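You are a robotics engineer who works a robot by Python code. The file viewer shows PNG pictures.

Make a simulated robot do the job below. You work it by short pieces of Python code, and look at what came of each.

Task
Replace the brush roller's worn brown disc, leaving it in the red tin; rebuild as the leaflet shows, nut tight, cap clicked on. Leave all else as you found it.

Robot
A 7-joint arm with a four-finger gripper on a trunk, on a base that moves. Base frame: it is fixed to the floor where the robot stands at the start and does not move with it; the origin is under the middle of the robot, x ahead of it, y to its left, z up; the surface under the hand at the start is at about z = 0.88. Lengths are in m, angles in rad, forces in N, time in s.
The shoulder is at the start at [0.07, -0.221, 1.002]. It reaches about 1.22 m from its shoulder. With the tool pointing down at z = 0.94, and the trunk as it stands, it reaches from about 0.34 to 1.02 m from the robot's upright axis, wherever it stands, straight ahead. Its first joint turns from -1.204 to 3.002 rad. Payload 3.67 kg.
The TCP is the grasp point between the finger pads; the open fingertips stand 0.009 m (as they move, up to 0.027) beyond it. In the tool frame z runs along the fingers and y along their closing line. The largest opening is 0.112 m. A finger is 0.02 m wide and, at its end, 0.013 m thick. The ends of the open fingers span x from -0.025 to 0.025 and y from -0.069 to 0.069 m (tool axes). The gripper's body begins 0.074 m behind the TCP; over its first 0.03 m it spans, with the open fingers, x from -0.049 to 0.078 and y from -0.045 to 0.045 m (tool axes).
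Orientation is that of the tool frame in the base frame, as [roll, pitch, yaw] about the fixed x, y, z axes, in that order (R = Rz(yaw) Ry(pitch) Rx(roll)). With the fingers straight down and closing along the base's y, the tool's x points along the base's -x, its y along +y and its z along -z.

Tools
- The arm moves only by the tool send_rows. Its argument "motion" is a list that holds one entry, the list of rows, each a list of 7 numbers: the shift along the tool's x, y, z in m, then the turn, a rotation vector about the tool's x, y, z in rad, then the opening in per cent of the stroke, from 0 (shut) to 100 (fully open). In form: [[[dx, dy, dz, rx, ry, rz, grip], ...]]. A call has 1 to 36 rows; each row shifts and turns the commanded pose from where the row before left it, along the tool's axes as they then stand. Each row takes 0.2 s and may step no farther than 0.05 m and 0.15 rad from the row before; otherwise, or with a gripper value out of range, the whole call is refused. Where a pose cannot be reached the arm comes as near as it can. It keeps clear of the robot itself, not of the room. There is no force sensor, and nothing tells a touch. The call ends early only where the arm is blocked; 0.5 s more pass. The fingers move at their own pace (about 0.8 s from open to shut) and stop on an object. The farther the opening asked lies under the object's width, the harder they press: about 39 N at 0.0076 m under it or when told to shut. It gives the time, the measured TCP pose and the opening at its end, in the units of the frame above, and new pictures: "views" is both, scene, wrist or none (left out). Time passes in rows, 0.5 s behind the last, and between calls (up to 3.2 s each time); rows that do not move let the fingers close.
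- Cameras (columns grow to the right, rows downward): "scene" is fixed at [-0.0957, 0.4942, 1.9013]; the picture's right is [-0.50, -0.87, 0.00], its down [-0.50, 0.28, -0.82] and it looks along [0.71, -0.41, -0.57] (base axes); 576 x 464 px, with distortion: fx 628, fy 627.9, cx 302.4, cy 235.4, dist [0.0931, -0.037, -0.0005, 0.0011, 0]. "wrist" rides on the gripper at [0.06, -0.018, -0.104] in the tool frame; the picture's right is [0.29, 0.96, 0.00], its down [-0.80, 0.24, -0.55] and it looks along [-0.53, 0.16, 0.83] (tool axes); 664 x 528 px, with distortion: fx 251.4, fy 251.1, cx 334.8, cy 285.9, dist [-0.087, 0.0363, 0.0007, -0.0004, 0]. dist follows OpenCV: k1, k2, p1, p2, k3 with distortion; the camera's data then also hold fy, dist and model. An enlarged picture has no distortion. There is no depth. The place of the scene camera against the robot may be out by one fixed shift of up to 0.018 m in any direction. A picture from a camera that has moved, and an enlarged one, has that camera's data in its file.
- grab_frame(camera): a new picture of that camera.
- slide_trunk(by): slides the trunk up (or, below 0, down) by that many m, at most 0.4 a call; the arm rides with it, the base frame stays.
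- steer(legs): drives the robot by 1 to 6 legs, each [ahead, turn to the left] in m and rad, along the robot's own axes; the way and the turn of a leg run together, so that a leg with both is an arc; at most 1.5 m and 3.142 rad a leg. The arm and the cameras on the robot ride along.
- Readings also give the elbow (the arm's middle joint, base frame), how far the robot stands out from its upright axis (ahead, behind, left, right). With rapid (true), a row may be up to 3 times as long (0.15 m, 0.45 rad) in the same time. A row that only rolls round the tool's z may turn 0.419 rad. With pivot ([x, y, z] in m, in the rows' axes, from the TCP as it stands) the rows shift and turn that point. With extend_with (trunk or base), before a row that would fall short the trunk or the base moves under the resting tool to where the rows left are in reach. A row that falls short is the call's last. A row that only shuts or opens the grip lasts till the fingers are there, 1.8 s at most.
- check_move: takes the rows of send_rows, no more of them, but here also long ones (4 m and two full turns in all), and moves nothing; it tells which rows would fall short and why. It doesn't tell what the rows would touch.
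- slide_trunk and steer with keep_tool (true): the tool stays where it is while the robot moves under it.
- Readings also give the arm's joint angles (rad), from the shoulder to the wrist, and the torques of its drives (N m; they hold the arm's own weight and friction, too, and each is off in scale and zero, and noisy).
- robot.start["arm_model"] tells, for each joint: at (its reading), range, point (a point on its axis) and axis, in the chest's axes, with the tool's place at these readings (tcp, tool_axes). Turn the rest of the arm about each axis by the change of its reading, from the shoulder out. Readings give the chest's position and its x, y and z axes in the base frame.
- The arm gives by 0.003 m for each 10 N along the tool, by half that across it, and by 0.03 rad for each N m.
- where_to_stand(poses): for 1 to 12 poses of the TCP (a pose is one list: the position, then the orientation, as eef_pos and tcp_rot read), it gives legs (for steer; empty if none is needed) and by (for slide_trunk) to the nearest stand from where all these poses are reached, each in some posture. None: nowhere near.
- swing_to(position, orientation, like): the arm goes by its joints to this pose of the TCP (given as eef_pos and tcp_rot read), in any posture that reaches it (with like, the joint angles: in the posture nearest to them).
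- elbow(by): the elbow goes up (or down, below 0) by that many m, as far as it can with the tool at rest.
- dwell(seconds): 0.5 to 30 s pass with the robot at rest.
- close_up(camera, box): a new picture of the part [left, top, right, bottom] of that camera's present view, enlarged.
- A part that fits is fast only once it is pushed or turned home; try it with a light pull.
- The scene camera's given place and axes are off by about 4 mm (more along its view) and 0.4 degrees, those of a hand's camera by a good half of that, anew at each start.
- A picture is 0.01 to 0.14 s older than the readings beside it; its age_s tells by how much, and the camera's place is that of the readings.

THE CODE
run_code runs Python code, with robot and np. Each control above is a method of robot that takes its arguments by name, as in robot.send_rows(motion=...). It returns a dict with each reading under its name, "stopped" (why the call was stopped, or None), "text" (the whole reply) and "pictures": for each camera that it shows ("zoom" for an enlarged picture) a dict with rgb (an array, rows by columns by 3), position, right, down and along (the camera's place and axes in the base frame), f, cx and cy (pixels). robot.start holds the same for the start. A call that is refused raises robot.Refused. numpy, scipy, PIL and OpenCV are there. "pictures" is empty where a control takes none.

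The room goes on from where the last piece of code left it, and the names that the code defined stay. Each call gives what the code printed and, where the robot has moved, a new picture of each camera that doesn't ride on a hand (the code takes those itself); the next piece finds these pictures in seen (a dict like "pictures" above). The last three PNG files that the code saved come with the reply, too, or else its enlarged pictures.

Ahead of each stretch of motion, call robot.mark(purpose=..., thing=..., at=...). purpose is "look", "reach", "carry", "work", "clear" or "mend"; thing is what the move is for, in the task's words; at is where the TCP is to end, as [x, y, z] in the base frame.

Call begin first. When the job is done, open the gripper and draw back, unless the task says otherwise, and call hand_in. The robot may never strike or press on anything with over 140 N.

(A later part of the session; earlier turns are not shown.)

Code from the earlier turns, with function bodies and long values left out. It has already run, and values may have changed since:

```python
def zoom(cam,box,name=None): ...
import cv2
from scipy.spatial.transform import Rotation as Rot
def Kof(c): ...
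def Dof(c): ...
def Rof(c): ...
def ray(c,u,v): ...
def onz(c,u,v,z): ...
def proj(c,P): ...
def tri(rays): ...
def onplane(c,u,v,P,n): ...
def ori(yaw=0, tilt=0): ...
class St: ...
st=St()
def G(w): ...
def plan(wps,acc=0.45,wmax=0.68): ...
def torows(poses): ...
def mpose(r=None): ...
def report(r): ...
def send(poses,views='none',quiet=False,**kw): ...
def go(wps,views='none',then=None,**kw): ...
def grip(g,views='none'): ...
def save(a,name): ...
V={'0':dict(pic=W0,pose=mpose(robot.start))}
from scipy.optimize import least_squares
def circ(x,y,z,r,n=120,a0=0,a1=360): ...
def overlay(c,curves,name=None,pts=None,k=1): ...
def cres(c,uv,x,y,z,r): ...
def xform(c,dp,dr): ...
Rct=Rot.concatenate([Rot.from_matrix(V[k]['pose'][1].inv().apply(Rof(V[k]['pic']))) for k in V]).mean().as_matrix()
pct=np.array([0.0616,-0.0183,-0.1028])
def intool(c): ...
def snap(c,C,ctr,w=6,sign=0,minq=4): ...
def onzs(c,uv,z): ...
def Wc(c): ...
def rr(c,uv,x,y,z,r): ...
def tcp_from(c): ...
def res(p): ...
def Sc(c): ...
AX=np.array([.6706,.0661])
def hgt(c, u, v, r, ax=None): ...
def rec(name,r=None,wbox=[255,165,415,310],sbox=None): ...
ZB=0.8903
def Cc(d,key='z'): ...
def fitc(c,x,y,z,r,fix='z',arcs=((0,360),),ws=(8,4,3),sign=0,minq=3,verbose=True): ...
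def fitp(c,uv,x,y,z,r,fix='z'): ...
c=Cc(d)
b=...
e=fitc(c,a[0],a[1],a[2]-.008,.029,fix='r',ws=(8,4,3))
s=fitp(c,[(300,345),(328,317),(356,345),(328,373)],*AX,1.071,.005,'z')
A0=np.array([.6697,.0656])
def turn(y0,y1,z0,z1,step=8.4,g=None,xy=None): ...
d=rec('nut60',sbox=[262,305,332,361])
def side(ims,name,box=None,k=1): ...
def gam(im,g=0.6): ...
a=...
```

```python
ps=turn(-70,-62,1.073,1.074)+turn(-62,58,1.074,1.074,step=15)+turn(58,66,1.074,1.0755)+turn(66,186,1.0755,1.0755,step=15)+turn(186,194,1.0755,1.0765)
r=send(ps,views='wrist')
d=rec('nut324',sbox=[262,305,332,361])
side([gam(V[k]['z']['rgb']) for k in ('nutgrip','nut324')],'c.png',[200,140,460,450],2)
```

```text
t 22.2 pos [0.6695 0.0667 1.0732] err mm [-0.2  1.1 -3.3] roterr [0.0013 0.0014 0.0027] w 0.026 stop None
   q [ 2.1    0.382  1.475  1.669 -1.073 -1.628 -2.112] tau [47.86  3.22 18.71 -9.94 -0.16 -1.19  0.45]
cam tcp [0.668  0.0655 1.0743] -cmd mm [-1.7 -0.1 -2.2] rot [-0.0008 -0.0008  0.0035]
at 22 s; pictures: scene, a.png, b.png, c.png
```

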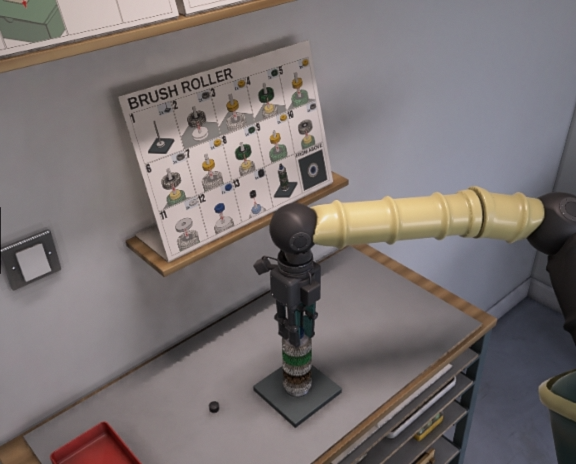

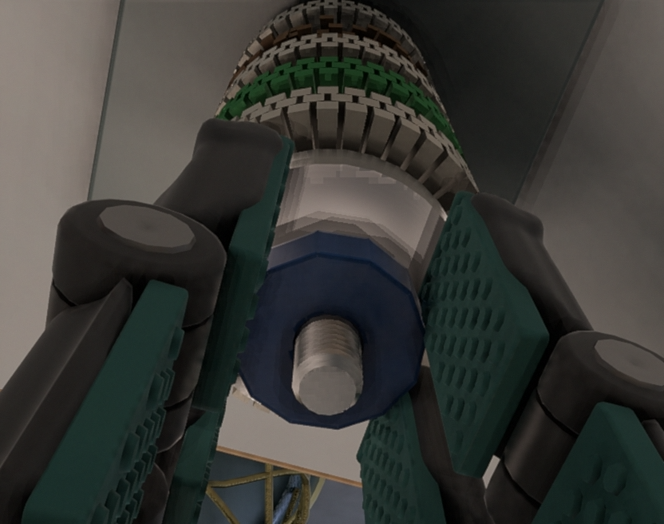

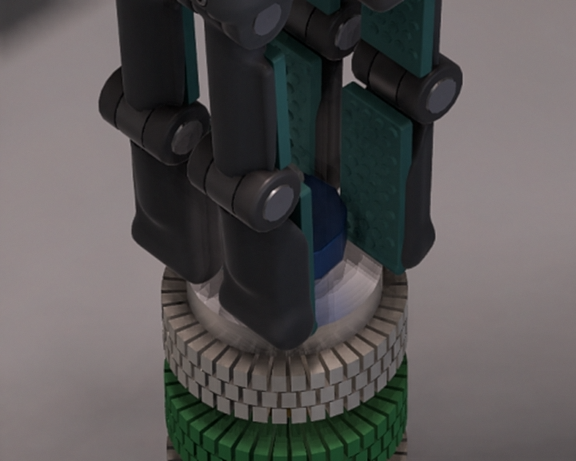

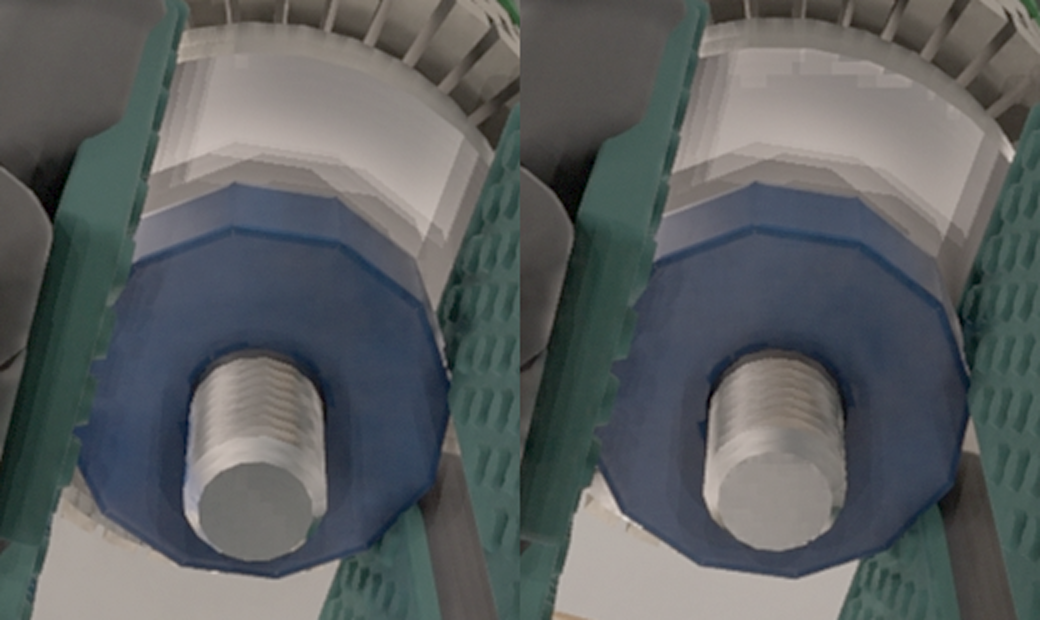

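```python
print(r['text'])
print(robot.check_move(motion=[[[0,0,0,0,0,-np.radians(45),0]]])['text'])
r=send(turn(194,236,1.0765,1.0765,step=14),views='wrist')
d=rec('nut366',sbox=[262,305,332,361]);print(r['elbow'])
side([gam(V[k]['z']['rgb']) for k in ('nutgrip','nut366')],'c.png',[200,140,460,450],2)
```

```text
time: 22.2
eef_pos: [0.6695, 0.0667, 1.0732]
tcp_rot: [-3.14, 0.001, 0.247]
grip_width: 0.026
joint angles: [2.1, 0.382, 1.475, 1.669, -1.073, -1.628, -2.112]
joint torques: [47.86, 3.22, 18.71, -9.94, -0.16, -1.19, 0.45]
elbow: [0.5003, -0.3849, 1.2492]
joints allow a turn about the tool's z of: [5.934, -1.047]
trunk travel left (down, up): [-0.45, 0.39]
robot x, y, heading: [-0.0021, -0.001, 0.003]
stands out: [0.751, 0.28, 0.3, 0.459]
chest position: [0.0011, 0.0005, 1.0027]
chest axes: [[1.0, 0.0, -0.0008], [0.0, 1.0, -0.0001], [0.0008, 0.0001, 1.0]]
every row is in reach
t 23.1 pos [0.6695 0.0665 1.0734] err mm [-0.2  0.9 -3.1] roterr [0.0042 0.0027 0.0036] w 0.026 stop None
   q [ 2.023  0.386  1.574  1.667 -1.133 -1.698 -2.812] tau [48.3   4.12 17.43 -9.51 -0.84 -1.25  0.29]
cam tcp [0.6692 0.065  1.0725] -cmd mm [-0.5 -0.6 -4. ] rot [0.0035 0.0006 0.0037]
[0.516, -0.3865, 1.219]
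at 23 s; pictures: scene, a.png, b.png, c.png
```

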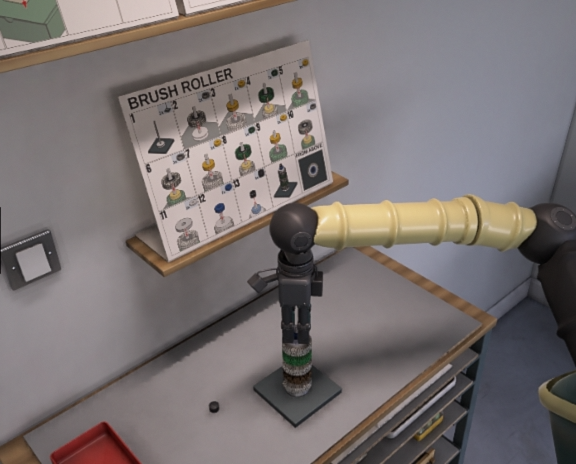

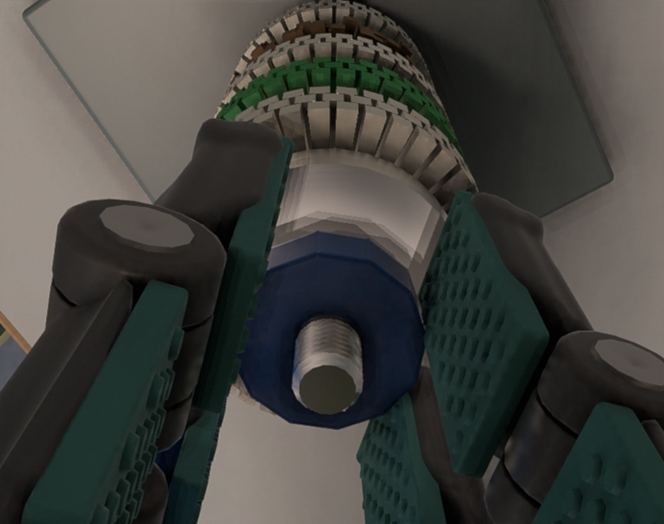

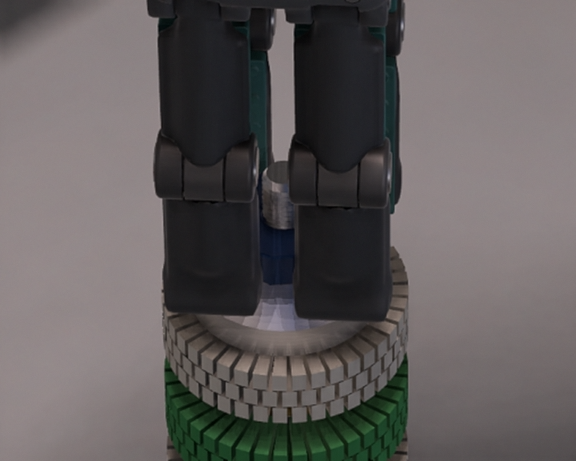

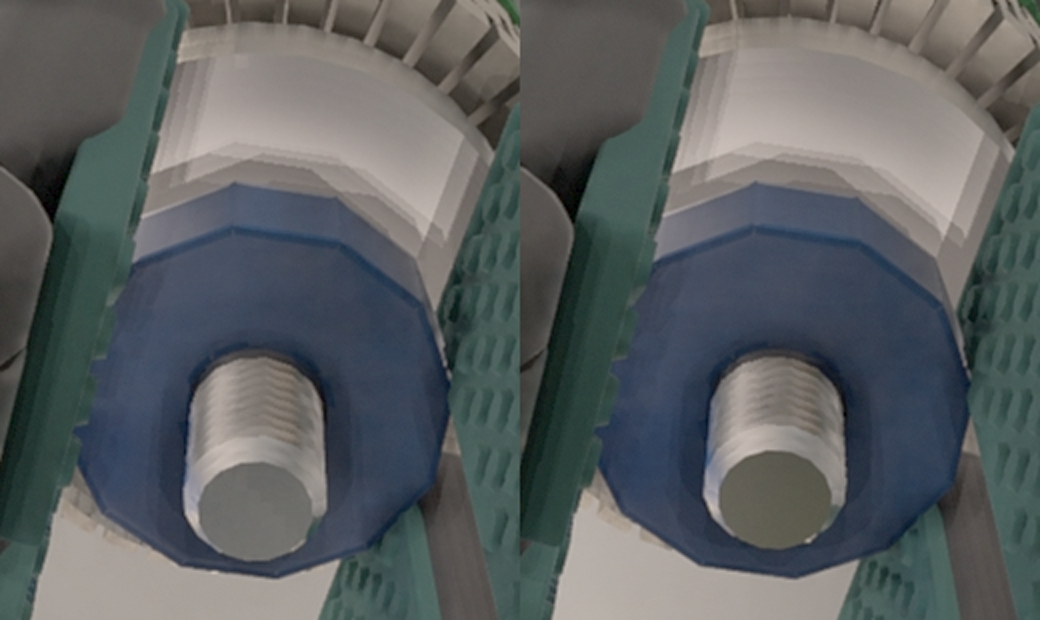

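```python
def windback(y0,y1,z,wopen=.046):
    ps=[(np.array([*st.p[:2],z]),st.R,st.g),(np.array([*st.p[:2],z]),st.R,G(wopen))]
    n=int(np.ceil(abs(y1-y0)/22))+2
    w=np.r_[0.4,0.75,np.ones(n-4),0.75,0.4];w=np.cumsum(w)/w.sum()
    ps+=[(np.array([*st.p[:2],z]),ori(y0+(y1-y0)*a),G(wopen)) for a in w]
    return ps
robot.mark(purpose='work',thing='nut',at=[*A0,1.0745])
r=send(windback(236,-124,1.0745),views='wrist')
d=rec('nutre1',sbox=[262,305,332,361]);print(r['elbow'])
c=Cc(d);a=fitc(c,*A0,1.043,.023,fix='r',ws=(8,4,3))
```

```text
t 28.0 pos [0.6701 0.067  1.0742] err mm [ 0.4  1.4 -0.3] roterr [0.0003 0.0005 0.0016] w 0.0458 stop None
   q [ 2.82  -0.169  0.407  1.669  0.024 -1.112  2.59 ] tau [ 30.57  14.65  -3.59 -17.12  -0.31  -0.11   0.44]
cam tcp [0.6691 0.0656 1.0733] -cmd mm [-0.6  0.  -1.2] rot [ 0.0001 -0.0029  0.0002]
[0.2618, -0.1169, 1.4753]
fit [ 670.26   65.52 1042.61   23.  ] n 106 med 0.04
at 28 s; pictures: scene, a.png, b.png
```

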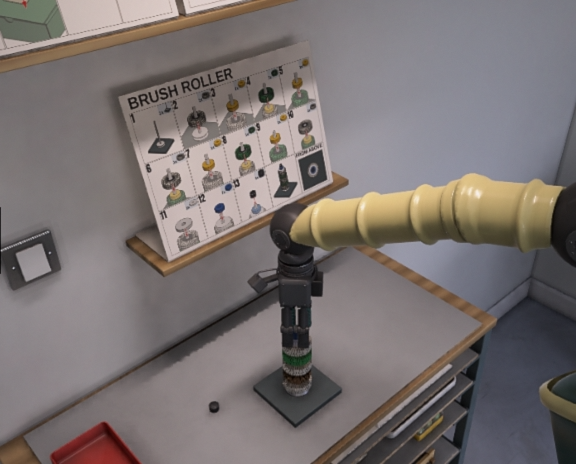

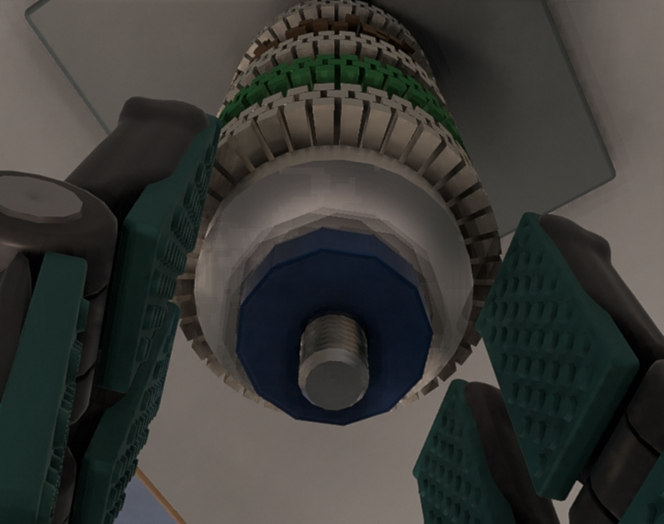

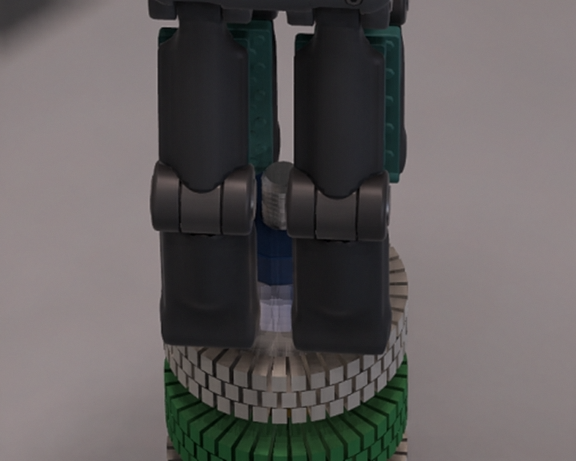

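```python
A0=np.array([.6699,.0656])
ps=[(np.array([*A0,1.0745]),st.R,0.)]
send(ps,quiet=True)
ps=turn(-124,-116,1.0745,1.077)+turn(-116,48,1.077,1.077,step=16.5)+turn(48,56,1.077,1.078)
r=send(ps,views='wrist')
d=rec('nut546',sbox=[262,305,332,361]);print(r['elbow'])
side([gam(V[k]['z']['rgb']) for k in ('nutgrip','nut546')],'c.png',[200,140,460,450],2)
```

```text
t 31.5 pos [0.6694 0.0663 1.0747] err mm [-0.5  0.7 -3.3] roterr [ 0.0002 -0.0069  0.0012] w 0.026 stop None
   q [ 2.409  0.293  1.072  1.67  -0.789 -1.365  0.106] tau [ 45.38   6.38  13.58 -15.76  -0.61  -1.18   0.43]
cam tcp [0.6704 0.068  1.0739] -cmd mm [ 0.5  2.4 -4.1] rot [ 0.0005 -0.005   0.001 ]
[0.4188, -0.3398, 1.3692]
at 31 s; pictures: scene, a.png, b.png, c.png
```

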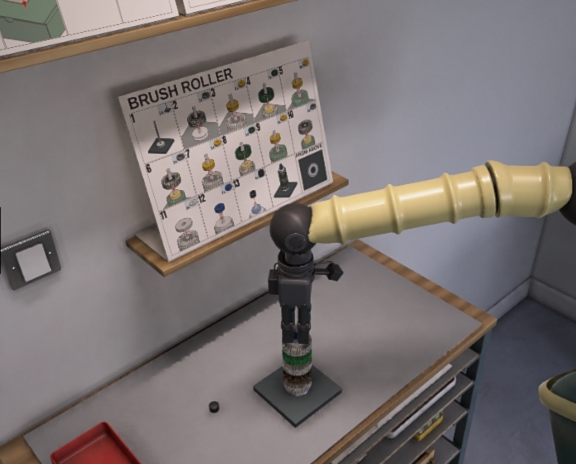

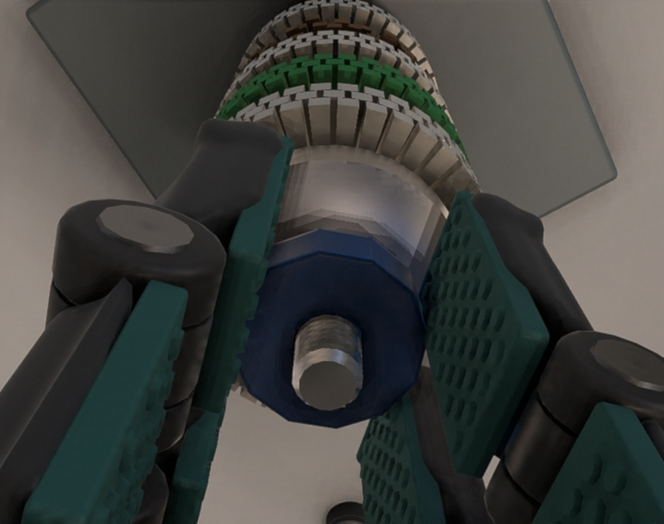

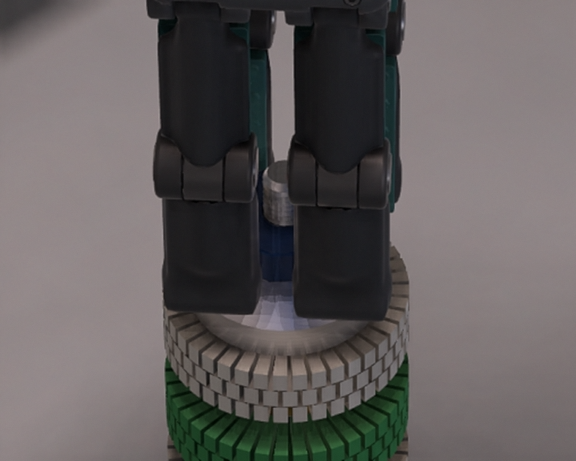

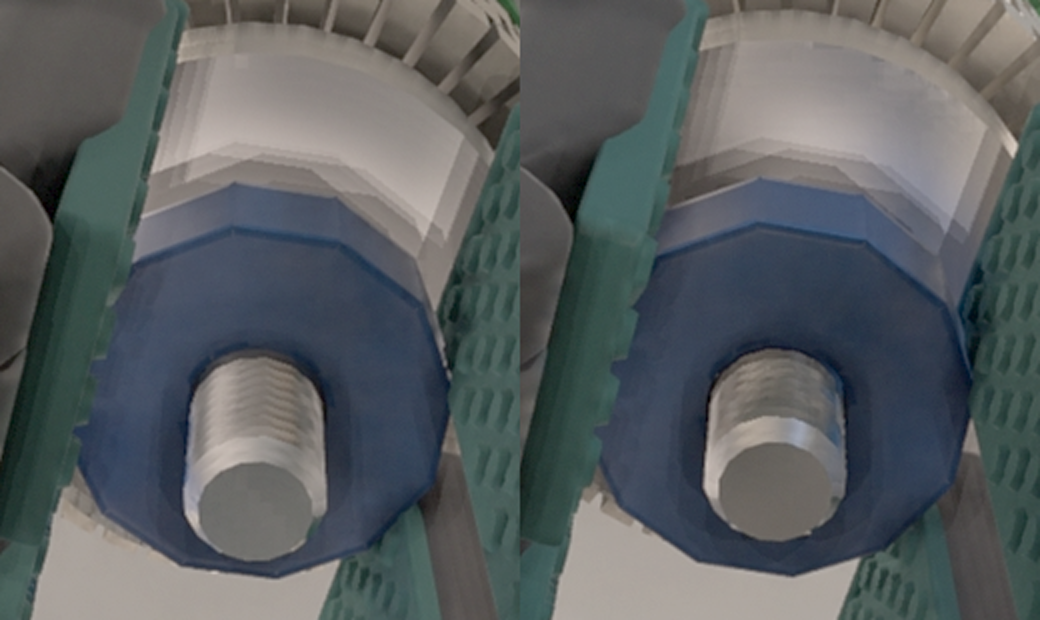

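```python
r=send(turn(56,236,1.078,1.078,step=16.5),views='wrist')
d=rec('nut726',sbox=[262,305,332,361]);print(r['elbow'])
side([gam(V[k]['z']['rgb']) for k in ('nut546','nut726')],'c.png',[200,140,460,450],2)
```

```text
t 34.1 pos [0.6705 0.0641 1.0741] err mm [ 0.6 -1.5 -3.9] roterr [-0.0003 -0.0005 -0.0024] w 0.026 stop None
   q [ 2.018  0.389  1.583  1.667 -1.14  -1.707 -2.806] tau [48.47 -0.75 19.52 -7.12  0.28  0.16  0.36]
cam tcp [0.6709 0.0624 1.0744] -cmd mm [ 1.  -3.2 -3.6] rot [-0.0003 -0.0043 -0.0025]
[0.5148, -0.3829, 1.2171]
at 34 s; pictures: scene, a.png, b.png, c.png
```

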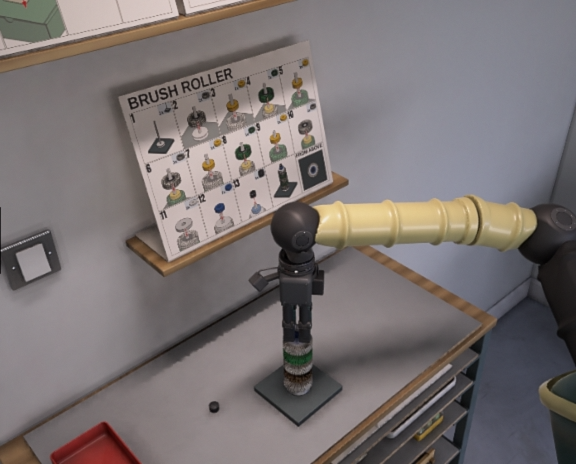

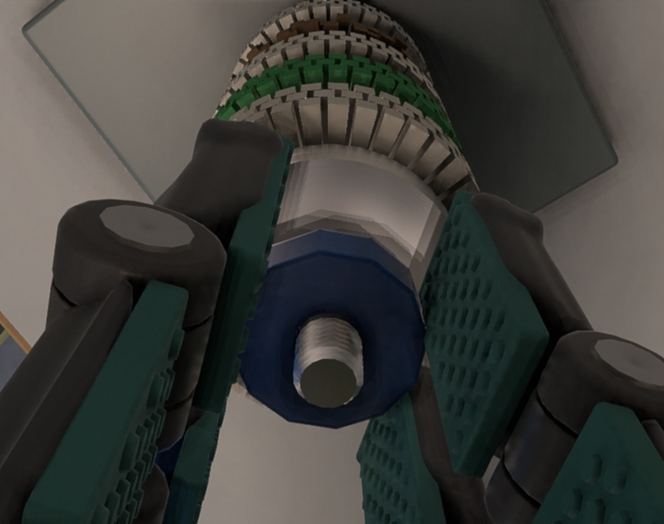

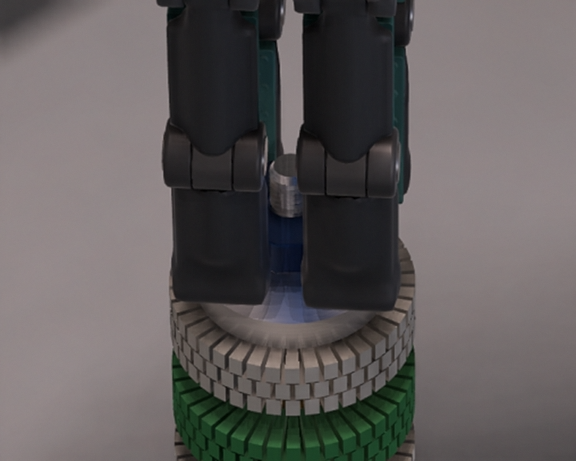

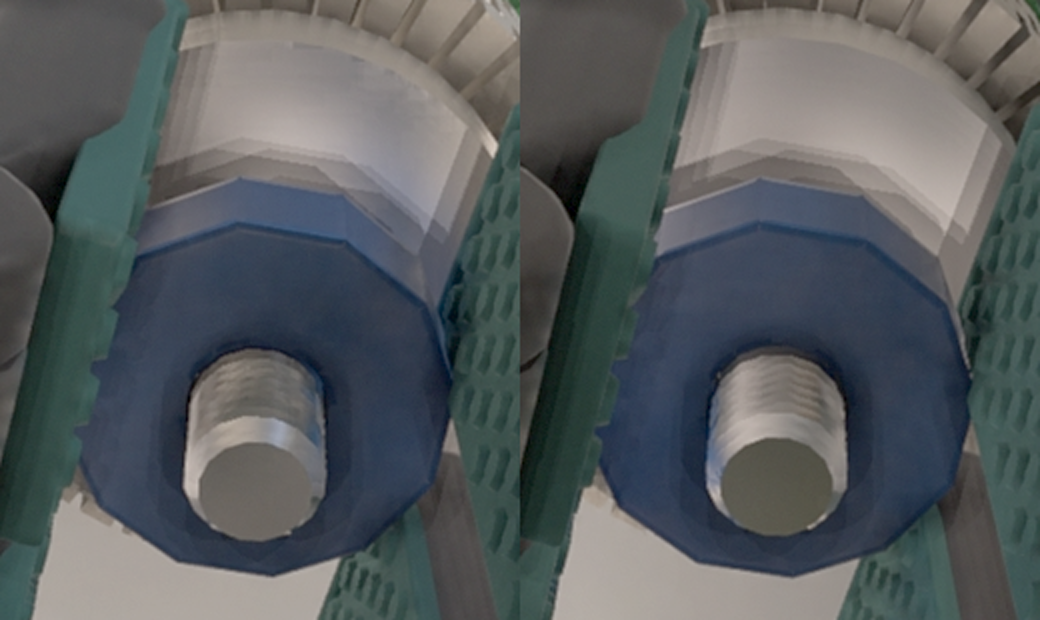

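```python
zb=zoom('scene',[240,310,355,430],'b.png');V['nut726']['zb']=zb
a=V['nut60']['zb']['rgb'];b=zb['rgb']
im=np.stack([a.mean(2),b.mean(2),b.mean(2)],-1).astype(np.uint8)
save(cv2.resize(gam(im),None,fx=2,fy=2,interpolation=cv2.INTER_CUBIC),'c.png')
def plate(zb,init):
    c=Sc(zb);p=np.array(init,float)
    def edges(p):
        x,y,a,h=p;R=Rot.from_euler('z',a);E=[]
        for k in range(4):
            Q=R*Rot.from_euler('z',k*np.pi/2);t=np.linspace(-.8,.8,40)
            E.append(Q.apply(np.c_[np.full(40,h),t*h,np.zeros(40)])+[x,y,0.901 if k in (0,3) else ZB])
        return E
    for w in (14,6,3):
        pts=[]
        for k,C in enumerate(edges(p)):
            if k==0: C=C[22:]
            if k==3: C=C[:16]
            e=snap(c,C,[p[0],p[1],.9],w,1,3);pts.append(onzs(c,e,C[0,2])[:,:2])
        def F(q):
            return np.concatenate([((P-q[:2])@[np.cos(q[2]+k*np.pi/2),np.sin(q[2]+k*np.pi/2)]-q[3])*1e3 for k,P in enumerate(pts)])
        f=least_squares(F,p,loss='cauchy',f_scale=.2,x_scale=1e-3);p=f.x
    print('plate',p[:2],np.degrees(p[2]),p[3],np.median(np.abs(f.fun)));return p
P0=plate(V['nut60']['zb'],[.671,.066,np.radians(13),.065]);P1=plate(zb,P0+[.001,-.002,0.02,0])
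```

```text
plate [0.6708 0.0669] 12.936734261967656 0.06493425040153096 0.07824543942992757
plate [0.672  0.0639] 15.43441108675663 0.06505404613237398 0.1335952051394057
at 34 s; pictures: b.png, c.png
```

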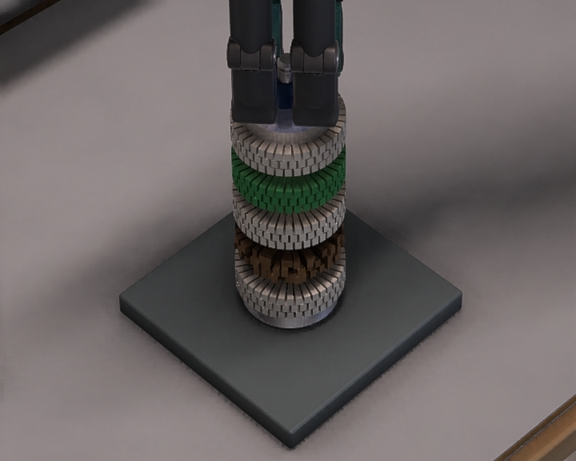

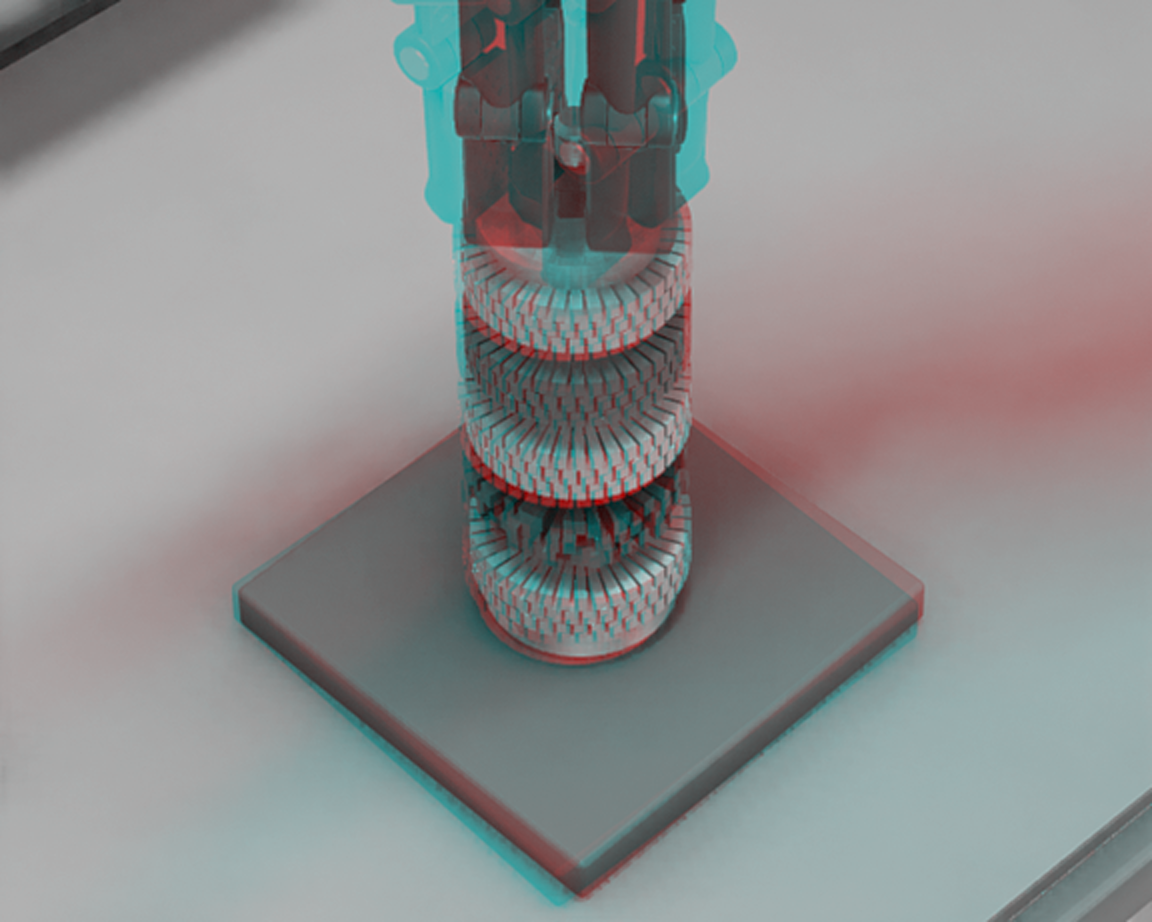

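```python
A0=np.array([.6711,.0628])
ps=windback(236,-124,1.076)
ps=[(np.array([*A0,p[2]]),R,g) for p,R,g in ps]
r=send(ps,views='wrist')
d=rec('nutre2',sbox=[262,305,332,361])
c=Cc(d);a=fitc(c,*A0,1.043,.023,fix='r',ws=(8,4,3))
def shaft_top(d,xy,z=1.072,fix='r',key='z'):
    c=Cc(d,key);return fitc(c,*xy,z,.0036,fix=fix,ws=(8,4,3))
```

```text
t 39.0 pos [0.6714 0.0627 1.075 ] err mm [ 0.3 -0.1 -1. ] roterr [-0.0001 -0.0019 -0.0034] w 0.0453 stop None
   q [ 2.813 -0.154  0.415  1.665  0.005 -1.114  2.608] tau [ 30.75  13.89  -2.99 -15.63  -0.26  -0.14   0.36]
cam tcp [0.6695 0.0615 1.0766] -cmd mm [-1.6 -1.3  0.6] rot [ 0.0003 -0.0014 -0.0042]
fit [ 671.07   62.93 1042.62   23.  ] n 100 med 0.05
at 39 s; pictures: scene, a.png, b.png
```

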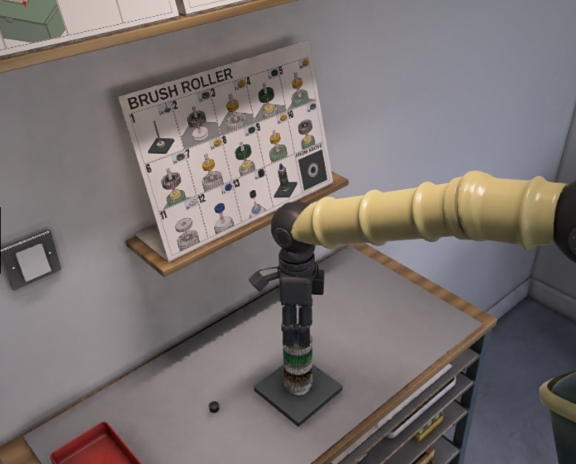

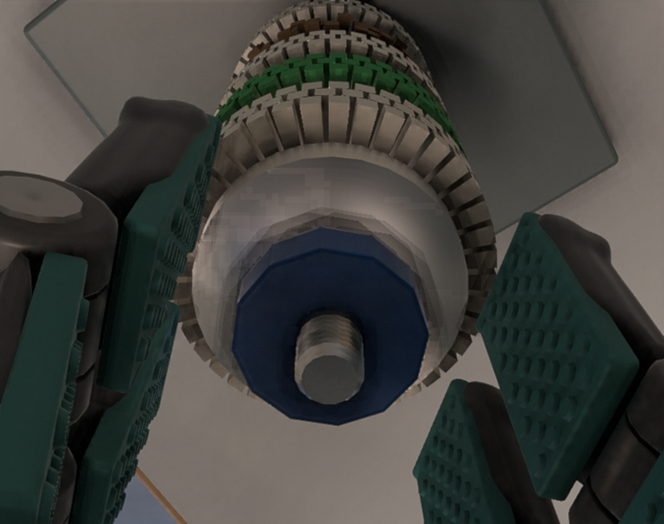

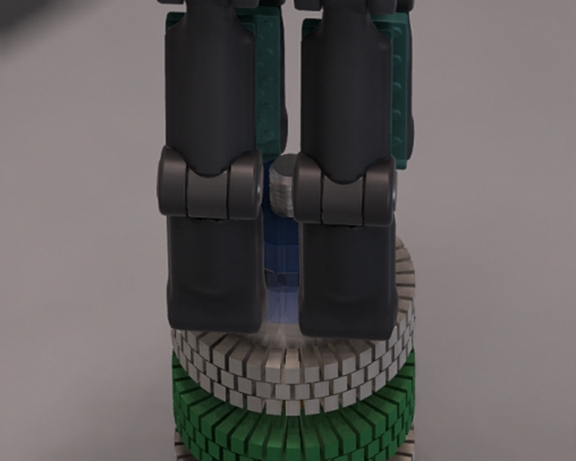

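```python
send([(np.array([*A0,1.076]),st.R,0.)],quiet=True)
ps=turn(-124,-116,1.076,1.077)+turn(-116,48,1.077,1.077,step=16.5)+turn(48,56,1.077,1.0790)
r=send(ps,views='wrist')
d=rec('nut906',sbox=[262,305,332,361]);print(r['elbow'])
side([gam(V[k]['z']['rgb']) for k in ('nut726','nut906')],'c.png',[200,140,460,450],2)
```

```text
t 42.6 pos [0.6709 0.0635 1.0767] err mm [-0.2  0.7 -2.3] roterr [-0.0001 -0.0055  0.0022] w 0.0261 stop None
   q [ 2.396  0.302  1.087  1.667 -0.801 -1.379  0.11 ] tau [ 43.6    6.3   13.79 -14.57  -0.48  -0.85   0.42]
cam tcp [0.6714 0.0651 1.0757] -cmd mm [ 0.3  2.3 -3.3] rot [ 0.0004 -0.0023  0.0023]
[0.4274, -0.3461, 1.3632]
at 43 s; pictures: scene, a.png, b.png, c.png
```

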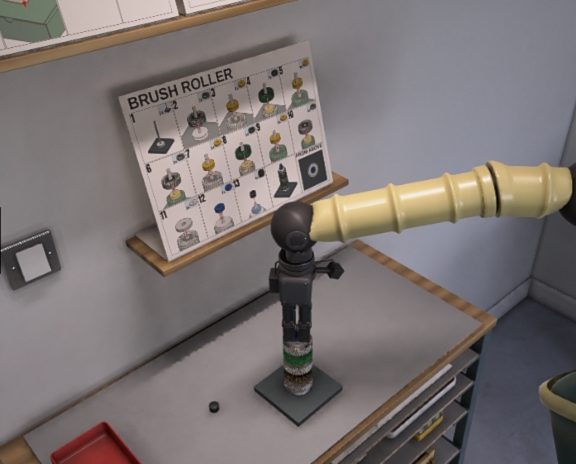

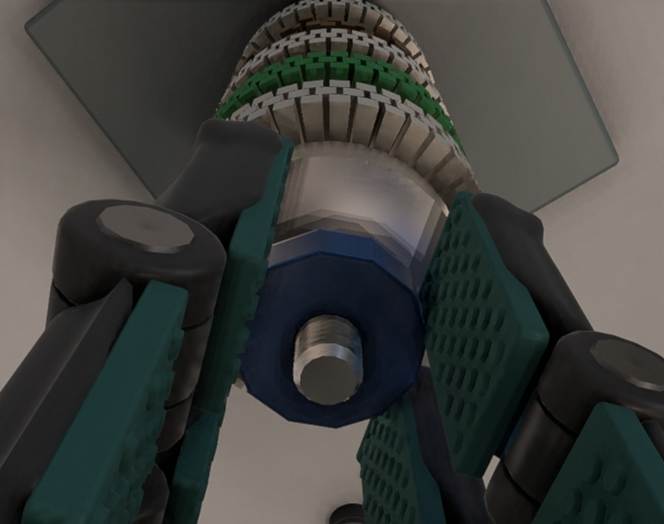

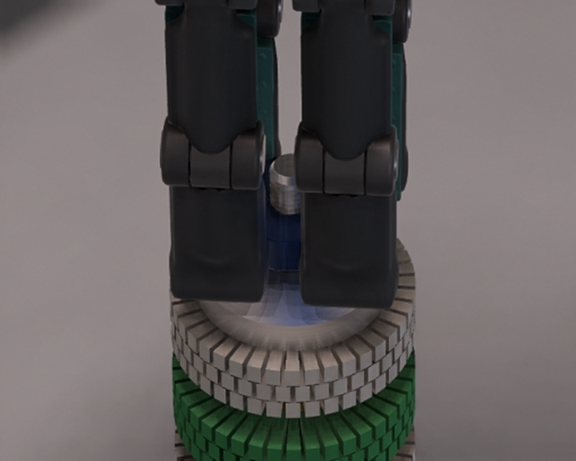

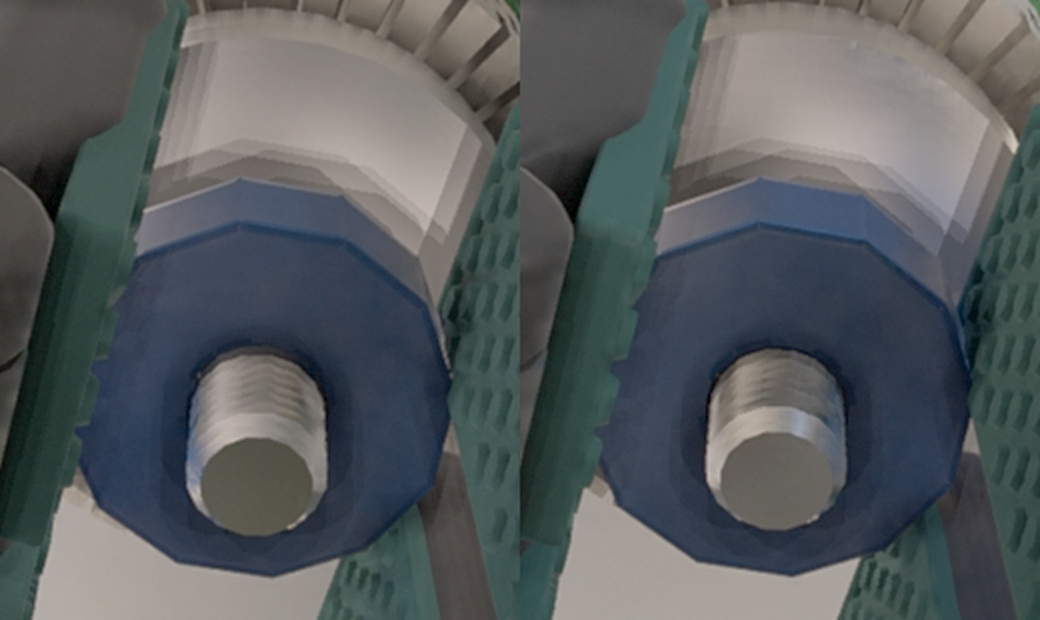

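```python
ps=turn(56,64,1.079,1.0783)+turn(64,228,1.0783,1.0783,step=16.5)+turn(228,236,1.0783,1.0798)
r=send(ps,views='wrist')
d=rec('nut1086',sbox=[262,305,332,361]);print(r['elbow'])
side([gam(V[k]['z']['rgb']) for k in ('nut906','nut1086')],'c.png',[200,140,460,450],2)
P1=plate(zoom('scene',[240,310,355,430]),P1)
```

```text
t 45.3 pos [0.6707 0.0641 1.0765] err mm [-0.4  1.3 -3.3] roterr [0.002  0.003  0.0026] w 0.0261 stop None
   q [ 2.012  0.389  1.593  1.663 -1.14  -1.716 -2.808] tau [49.05  3.08 19.16 -9.31 -0.44 -0.81  0.33]
cam tcp [0.6708 0.0615 1.0759] -cmd mm [-0.3 -1.3 -3.9] rot [ 0.0017 -0.0001 -0.001 ]
[0.5173, -0.3822, 1.2154]
plate [0.672  0.0638] 15.415963387071283 0.06504652731836422 0.1566154741571013
at 45 s; pictures: scene, a.png, b.png, c.png
```

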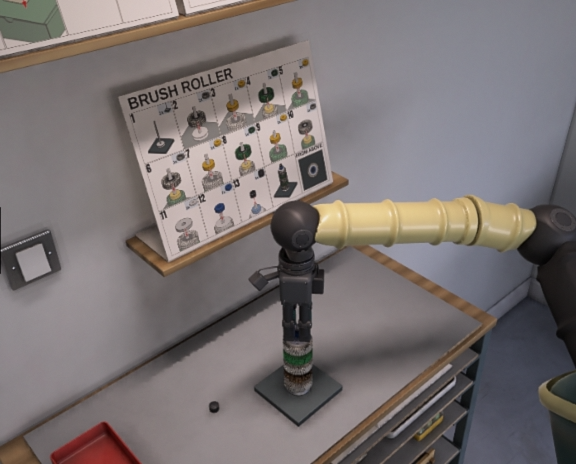

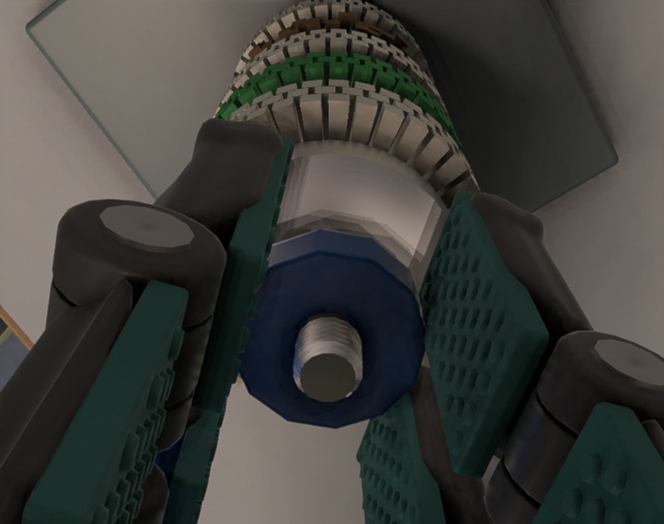

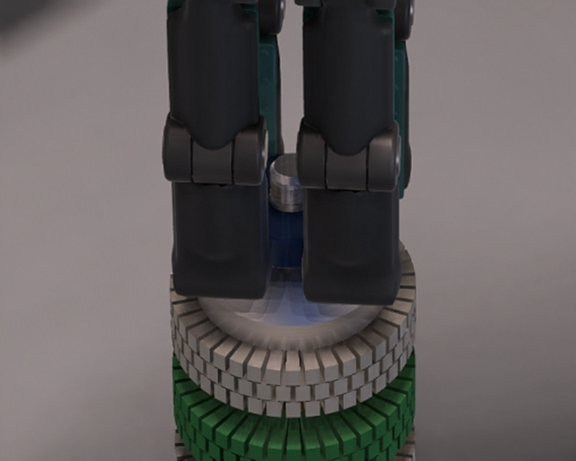

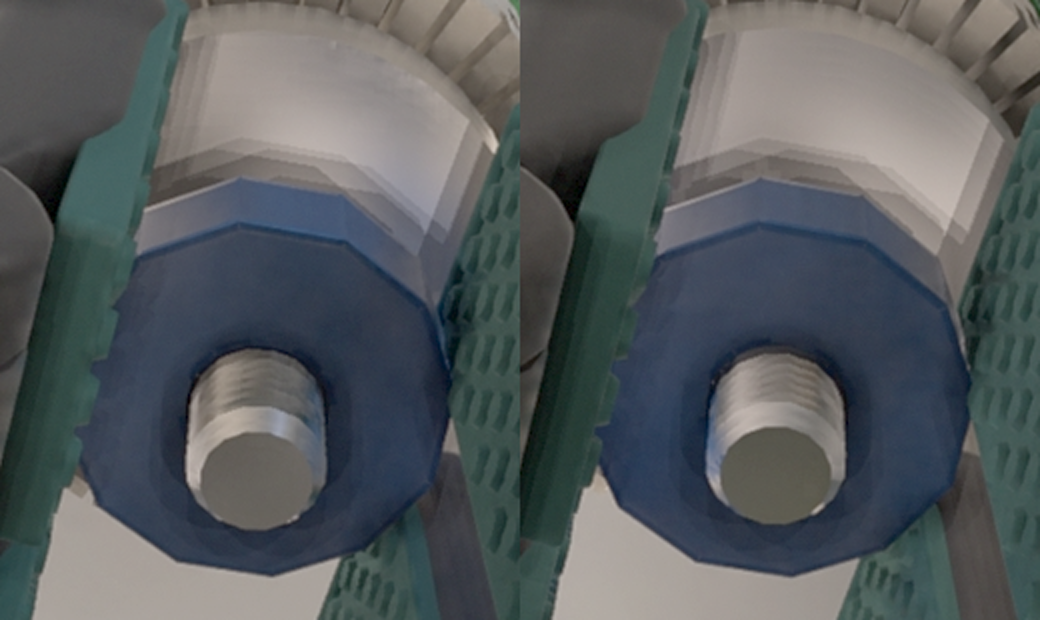

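```python
def shaft_rel(d,z0):
    # height of the shaft's top face below the TCP, taking it to lie on the tool's axis
    c=Cc(d);p=d['cmd'][0];best=None
    for dz in np.arange(-.002,.0021,.001):
        try: a=fitc(c,p[0],p[1],z0+dz,.00365,fix='z',ws=(4,3),verbose=False,minq=2)
        except Exception as e: continue
        E=snap(c,circ(*a),a[:3],3,0,2);sc=(np.abs(rr(c,E,*a))<.00012).sum()-abs(a[3]-.00365)*5e4
        if best is None or sc>best[0]: best=(sc,a)
    a=best[1];o=np.array(c['position']);dd=a[:3]-o;t=((p[:2]-o[:2])@dd[:2])/(dd[:2]@dd[:2]);q=o+t*dd
    return q[2]-p[2],a[3]*t
for k,z0 in (('nutgrip',1.0725),('nut366',1.0745),('nut726',1.0745),('nut906',1.0745),('nut1086',1.0745)): print(k,np.array(shaft_rel(V[k],z0))*1e3)
def unscrew(z):
    ps=windback(236,-124,z);send(ps+[(ps[-1][0],ps[-1][1],0.)],quiet=True)
    ps=turn(-124,-116,z,z+.001)+turn(-116,48,z+.001,z+.001,step=18.5)+turn(48,56,z+.001,z+.0022)+turn(56,228,z+.0022,z+.0022,step=18)+turn(228,236,z+.0022,z+.0038)
    return send(ps,views='wrist')
r=unscrew(1.0775)
d=rec('nut1446',sbox=[262,305,332,361]);print(np.array(shaft_rel(d,1.0745))*1e3)
side([gam(V[k]['z']['rgb']) for k in ('nut1086','nut1446')],'c.png',[200,140,460,450],2)
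P1=plate(zoom('scene',[240,310,355,430]),P1)
```

```text
nutgrip [-1.0389  3.949 ]
nut366 [-2.6139  3.9542]
nut726 [-4.3601  3.976 ]
nut906 [-5.1914  3.9873]
nut1086 [-5.9853  3.9812]
t 55.3 pos [0.671  0.0646 1.078 ] err mm [-0.1  1.8 -3.3] roterr [0.0051 0.0021 0.0006] w 0.0259 stop None
   q [ 2.005  0.389  1.604  1.663 -1.147 -1.721 -2.805] tau [47.14  4.25 17.58 -9.49 -1.33 -0.49  0.43]
cam tcp [0.6705 0.0611 1.0788] -cmd mm [-0.6 -1.7 -2.5] rot [ 0.0021 -0.     -0.0007]
[-8.1768  3.9928]
plate [0.6719 0.0634] 15.573110046504622 0.06507314565608349 0.14485903573263625
at 55 s; pictures: scene, a.png, b.png, c.png
```

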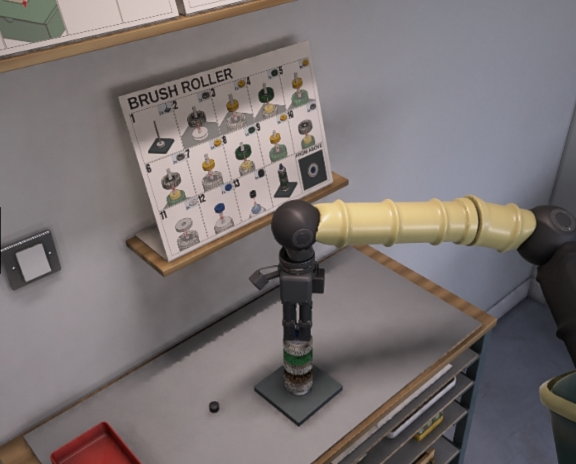

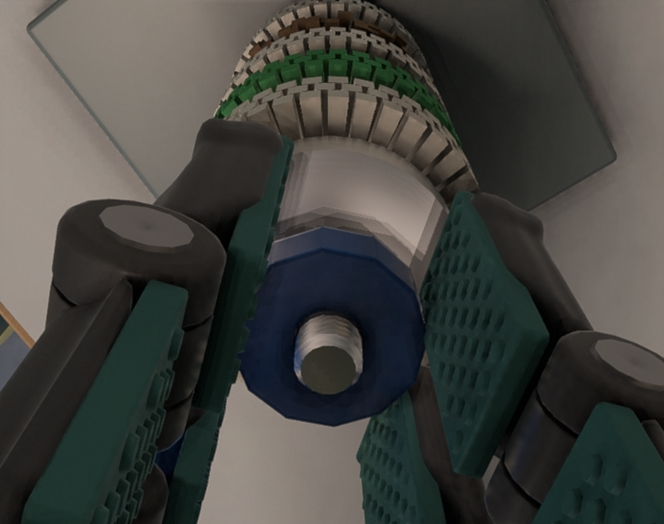

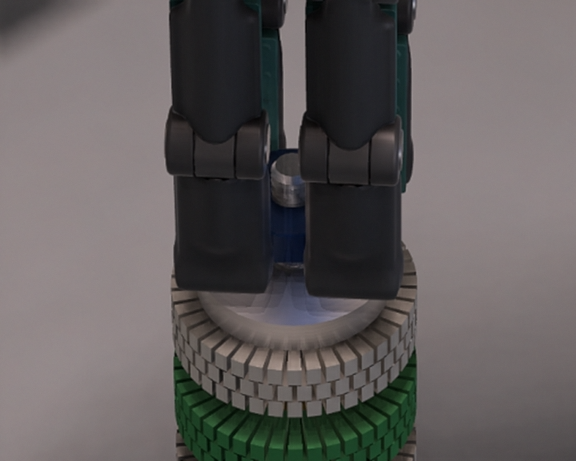

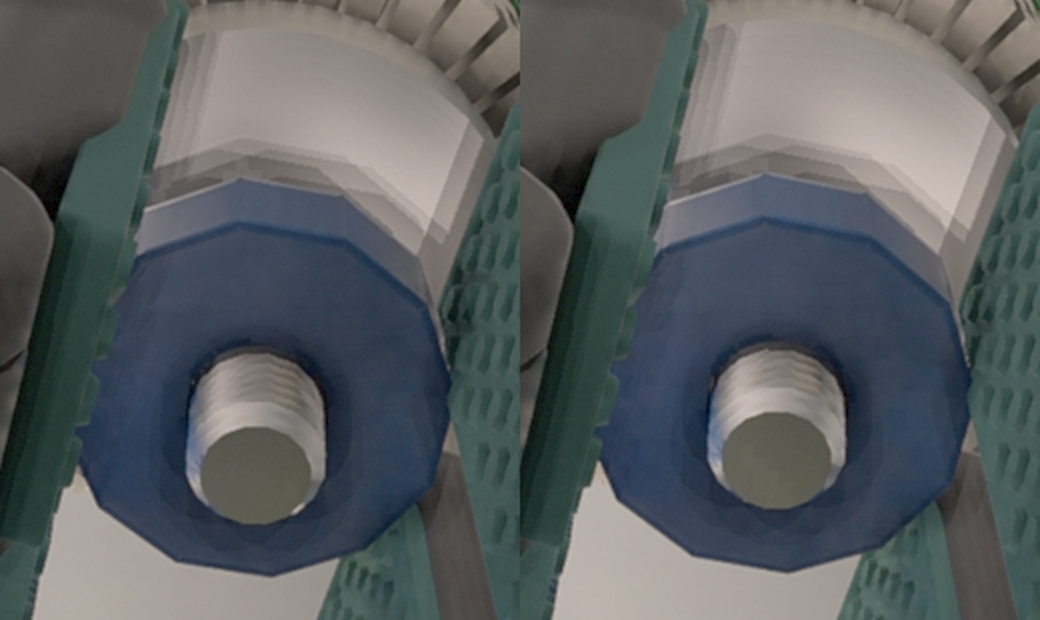

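```python
OFF=np.array([.6711,.0628])-np.array([.672,.0639])
def plate_now():
    global P1,A0
    P1=plate(zoom('scene',[240,310,355,430]),P1);A0=P1[:2]+OFF;return A0
def unscrew(z):
    ps=[(np.array([*A0,p[2]]),R,g) for p,R,g in windback(236,-124,z)];send(ps+[(ps[-1][0],ps[-1][1],0.)],quiet=True)
    ps=turn(-124,-116,z,z+.001)+turn(-116,48,z+.001,z+.001,step=18.5)+turn(48,56,z+.001,z+.0025)+turn(56,236,z+.0025,z+.0025,step=18)
    ps[-1]=(ps[-1][0],ori(228),0.);ps[-2]=(ps[-2][0],ori(214),0.);ps+=[(np.array([*A0,z+.0035]),ori(236),0.)]
    return send(ps,views='wrist',quiet=True)
NT=4;ZN=1.079
def stroke():
    global NT,ZN
    plate_now();robot.mark(purpose='work',thing='nut',at=[*A0,ZN+.0015])
    r=unscrew(ZN);NT+=1;ZN+=.0015;report(r)
    d=rec('nutT%d'%NT,sbox=[262,305,332,361]);s=shaft_rel(d,1.0745);print('turn',NT,np.array(s)*1e3);return d,s
d,s=stroke()
side([gam(V[k]['z']['rgb']) for k in ('nut1446','nutT5')],'c.png',[200,140,460,450],2)
```

```text
plate [0.6719 0.0635] 15.543484187265559 0.06506551727102118 0.1460081177274558
t 65.6 pos [0.6722 0.0631 1.0811] err mm [ 1.2  0.7 -1.4] roterr [ 0.0016 -0.003  -0.0024] w 0.0259 stop None
   q [ 2.002  0.389  1.613  1.662 -1.154 -1.73  -2.8  ] tau [45.06  1.38 15.2  -7.28 -0.47 -0.43  0.35]
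cam tcp [0.6707 0.0619 1.0814] -cmd mm [-0.3 -0.4 -1.1] rot [ 0.002  -0.0064 -0.0062]
turn 5 [-11.8228   4.0038]
at 66 s; pictures: scene, a.png, b.png, c.png
```

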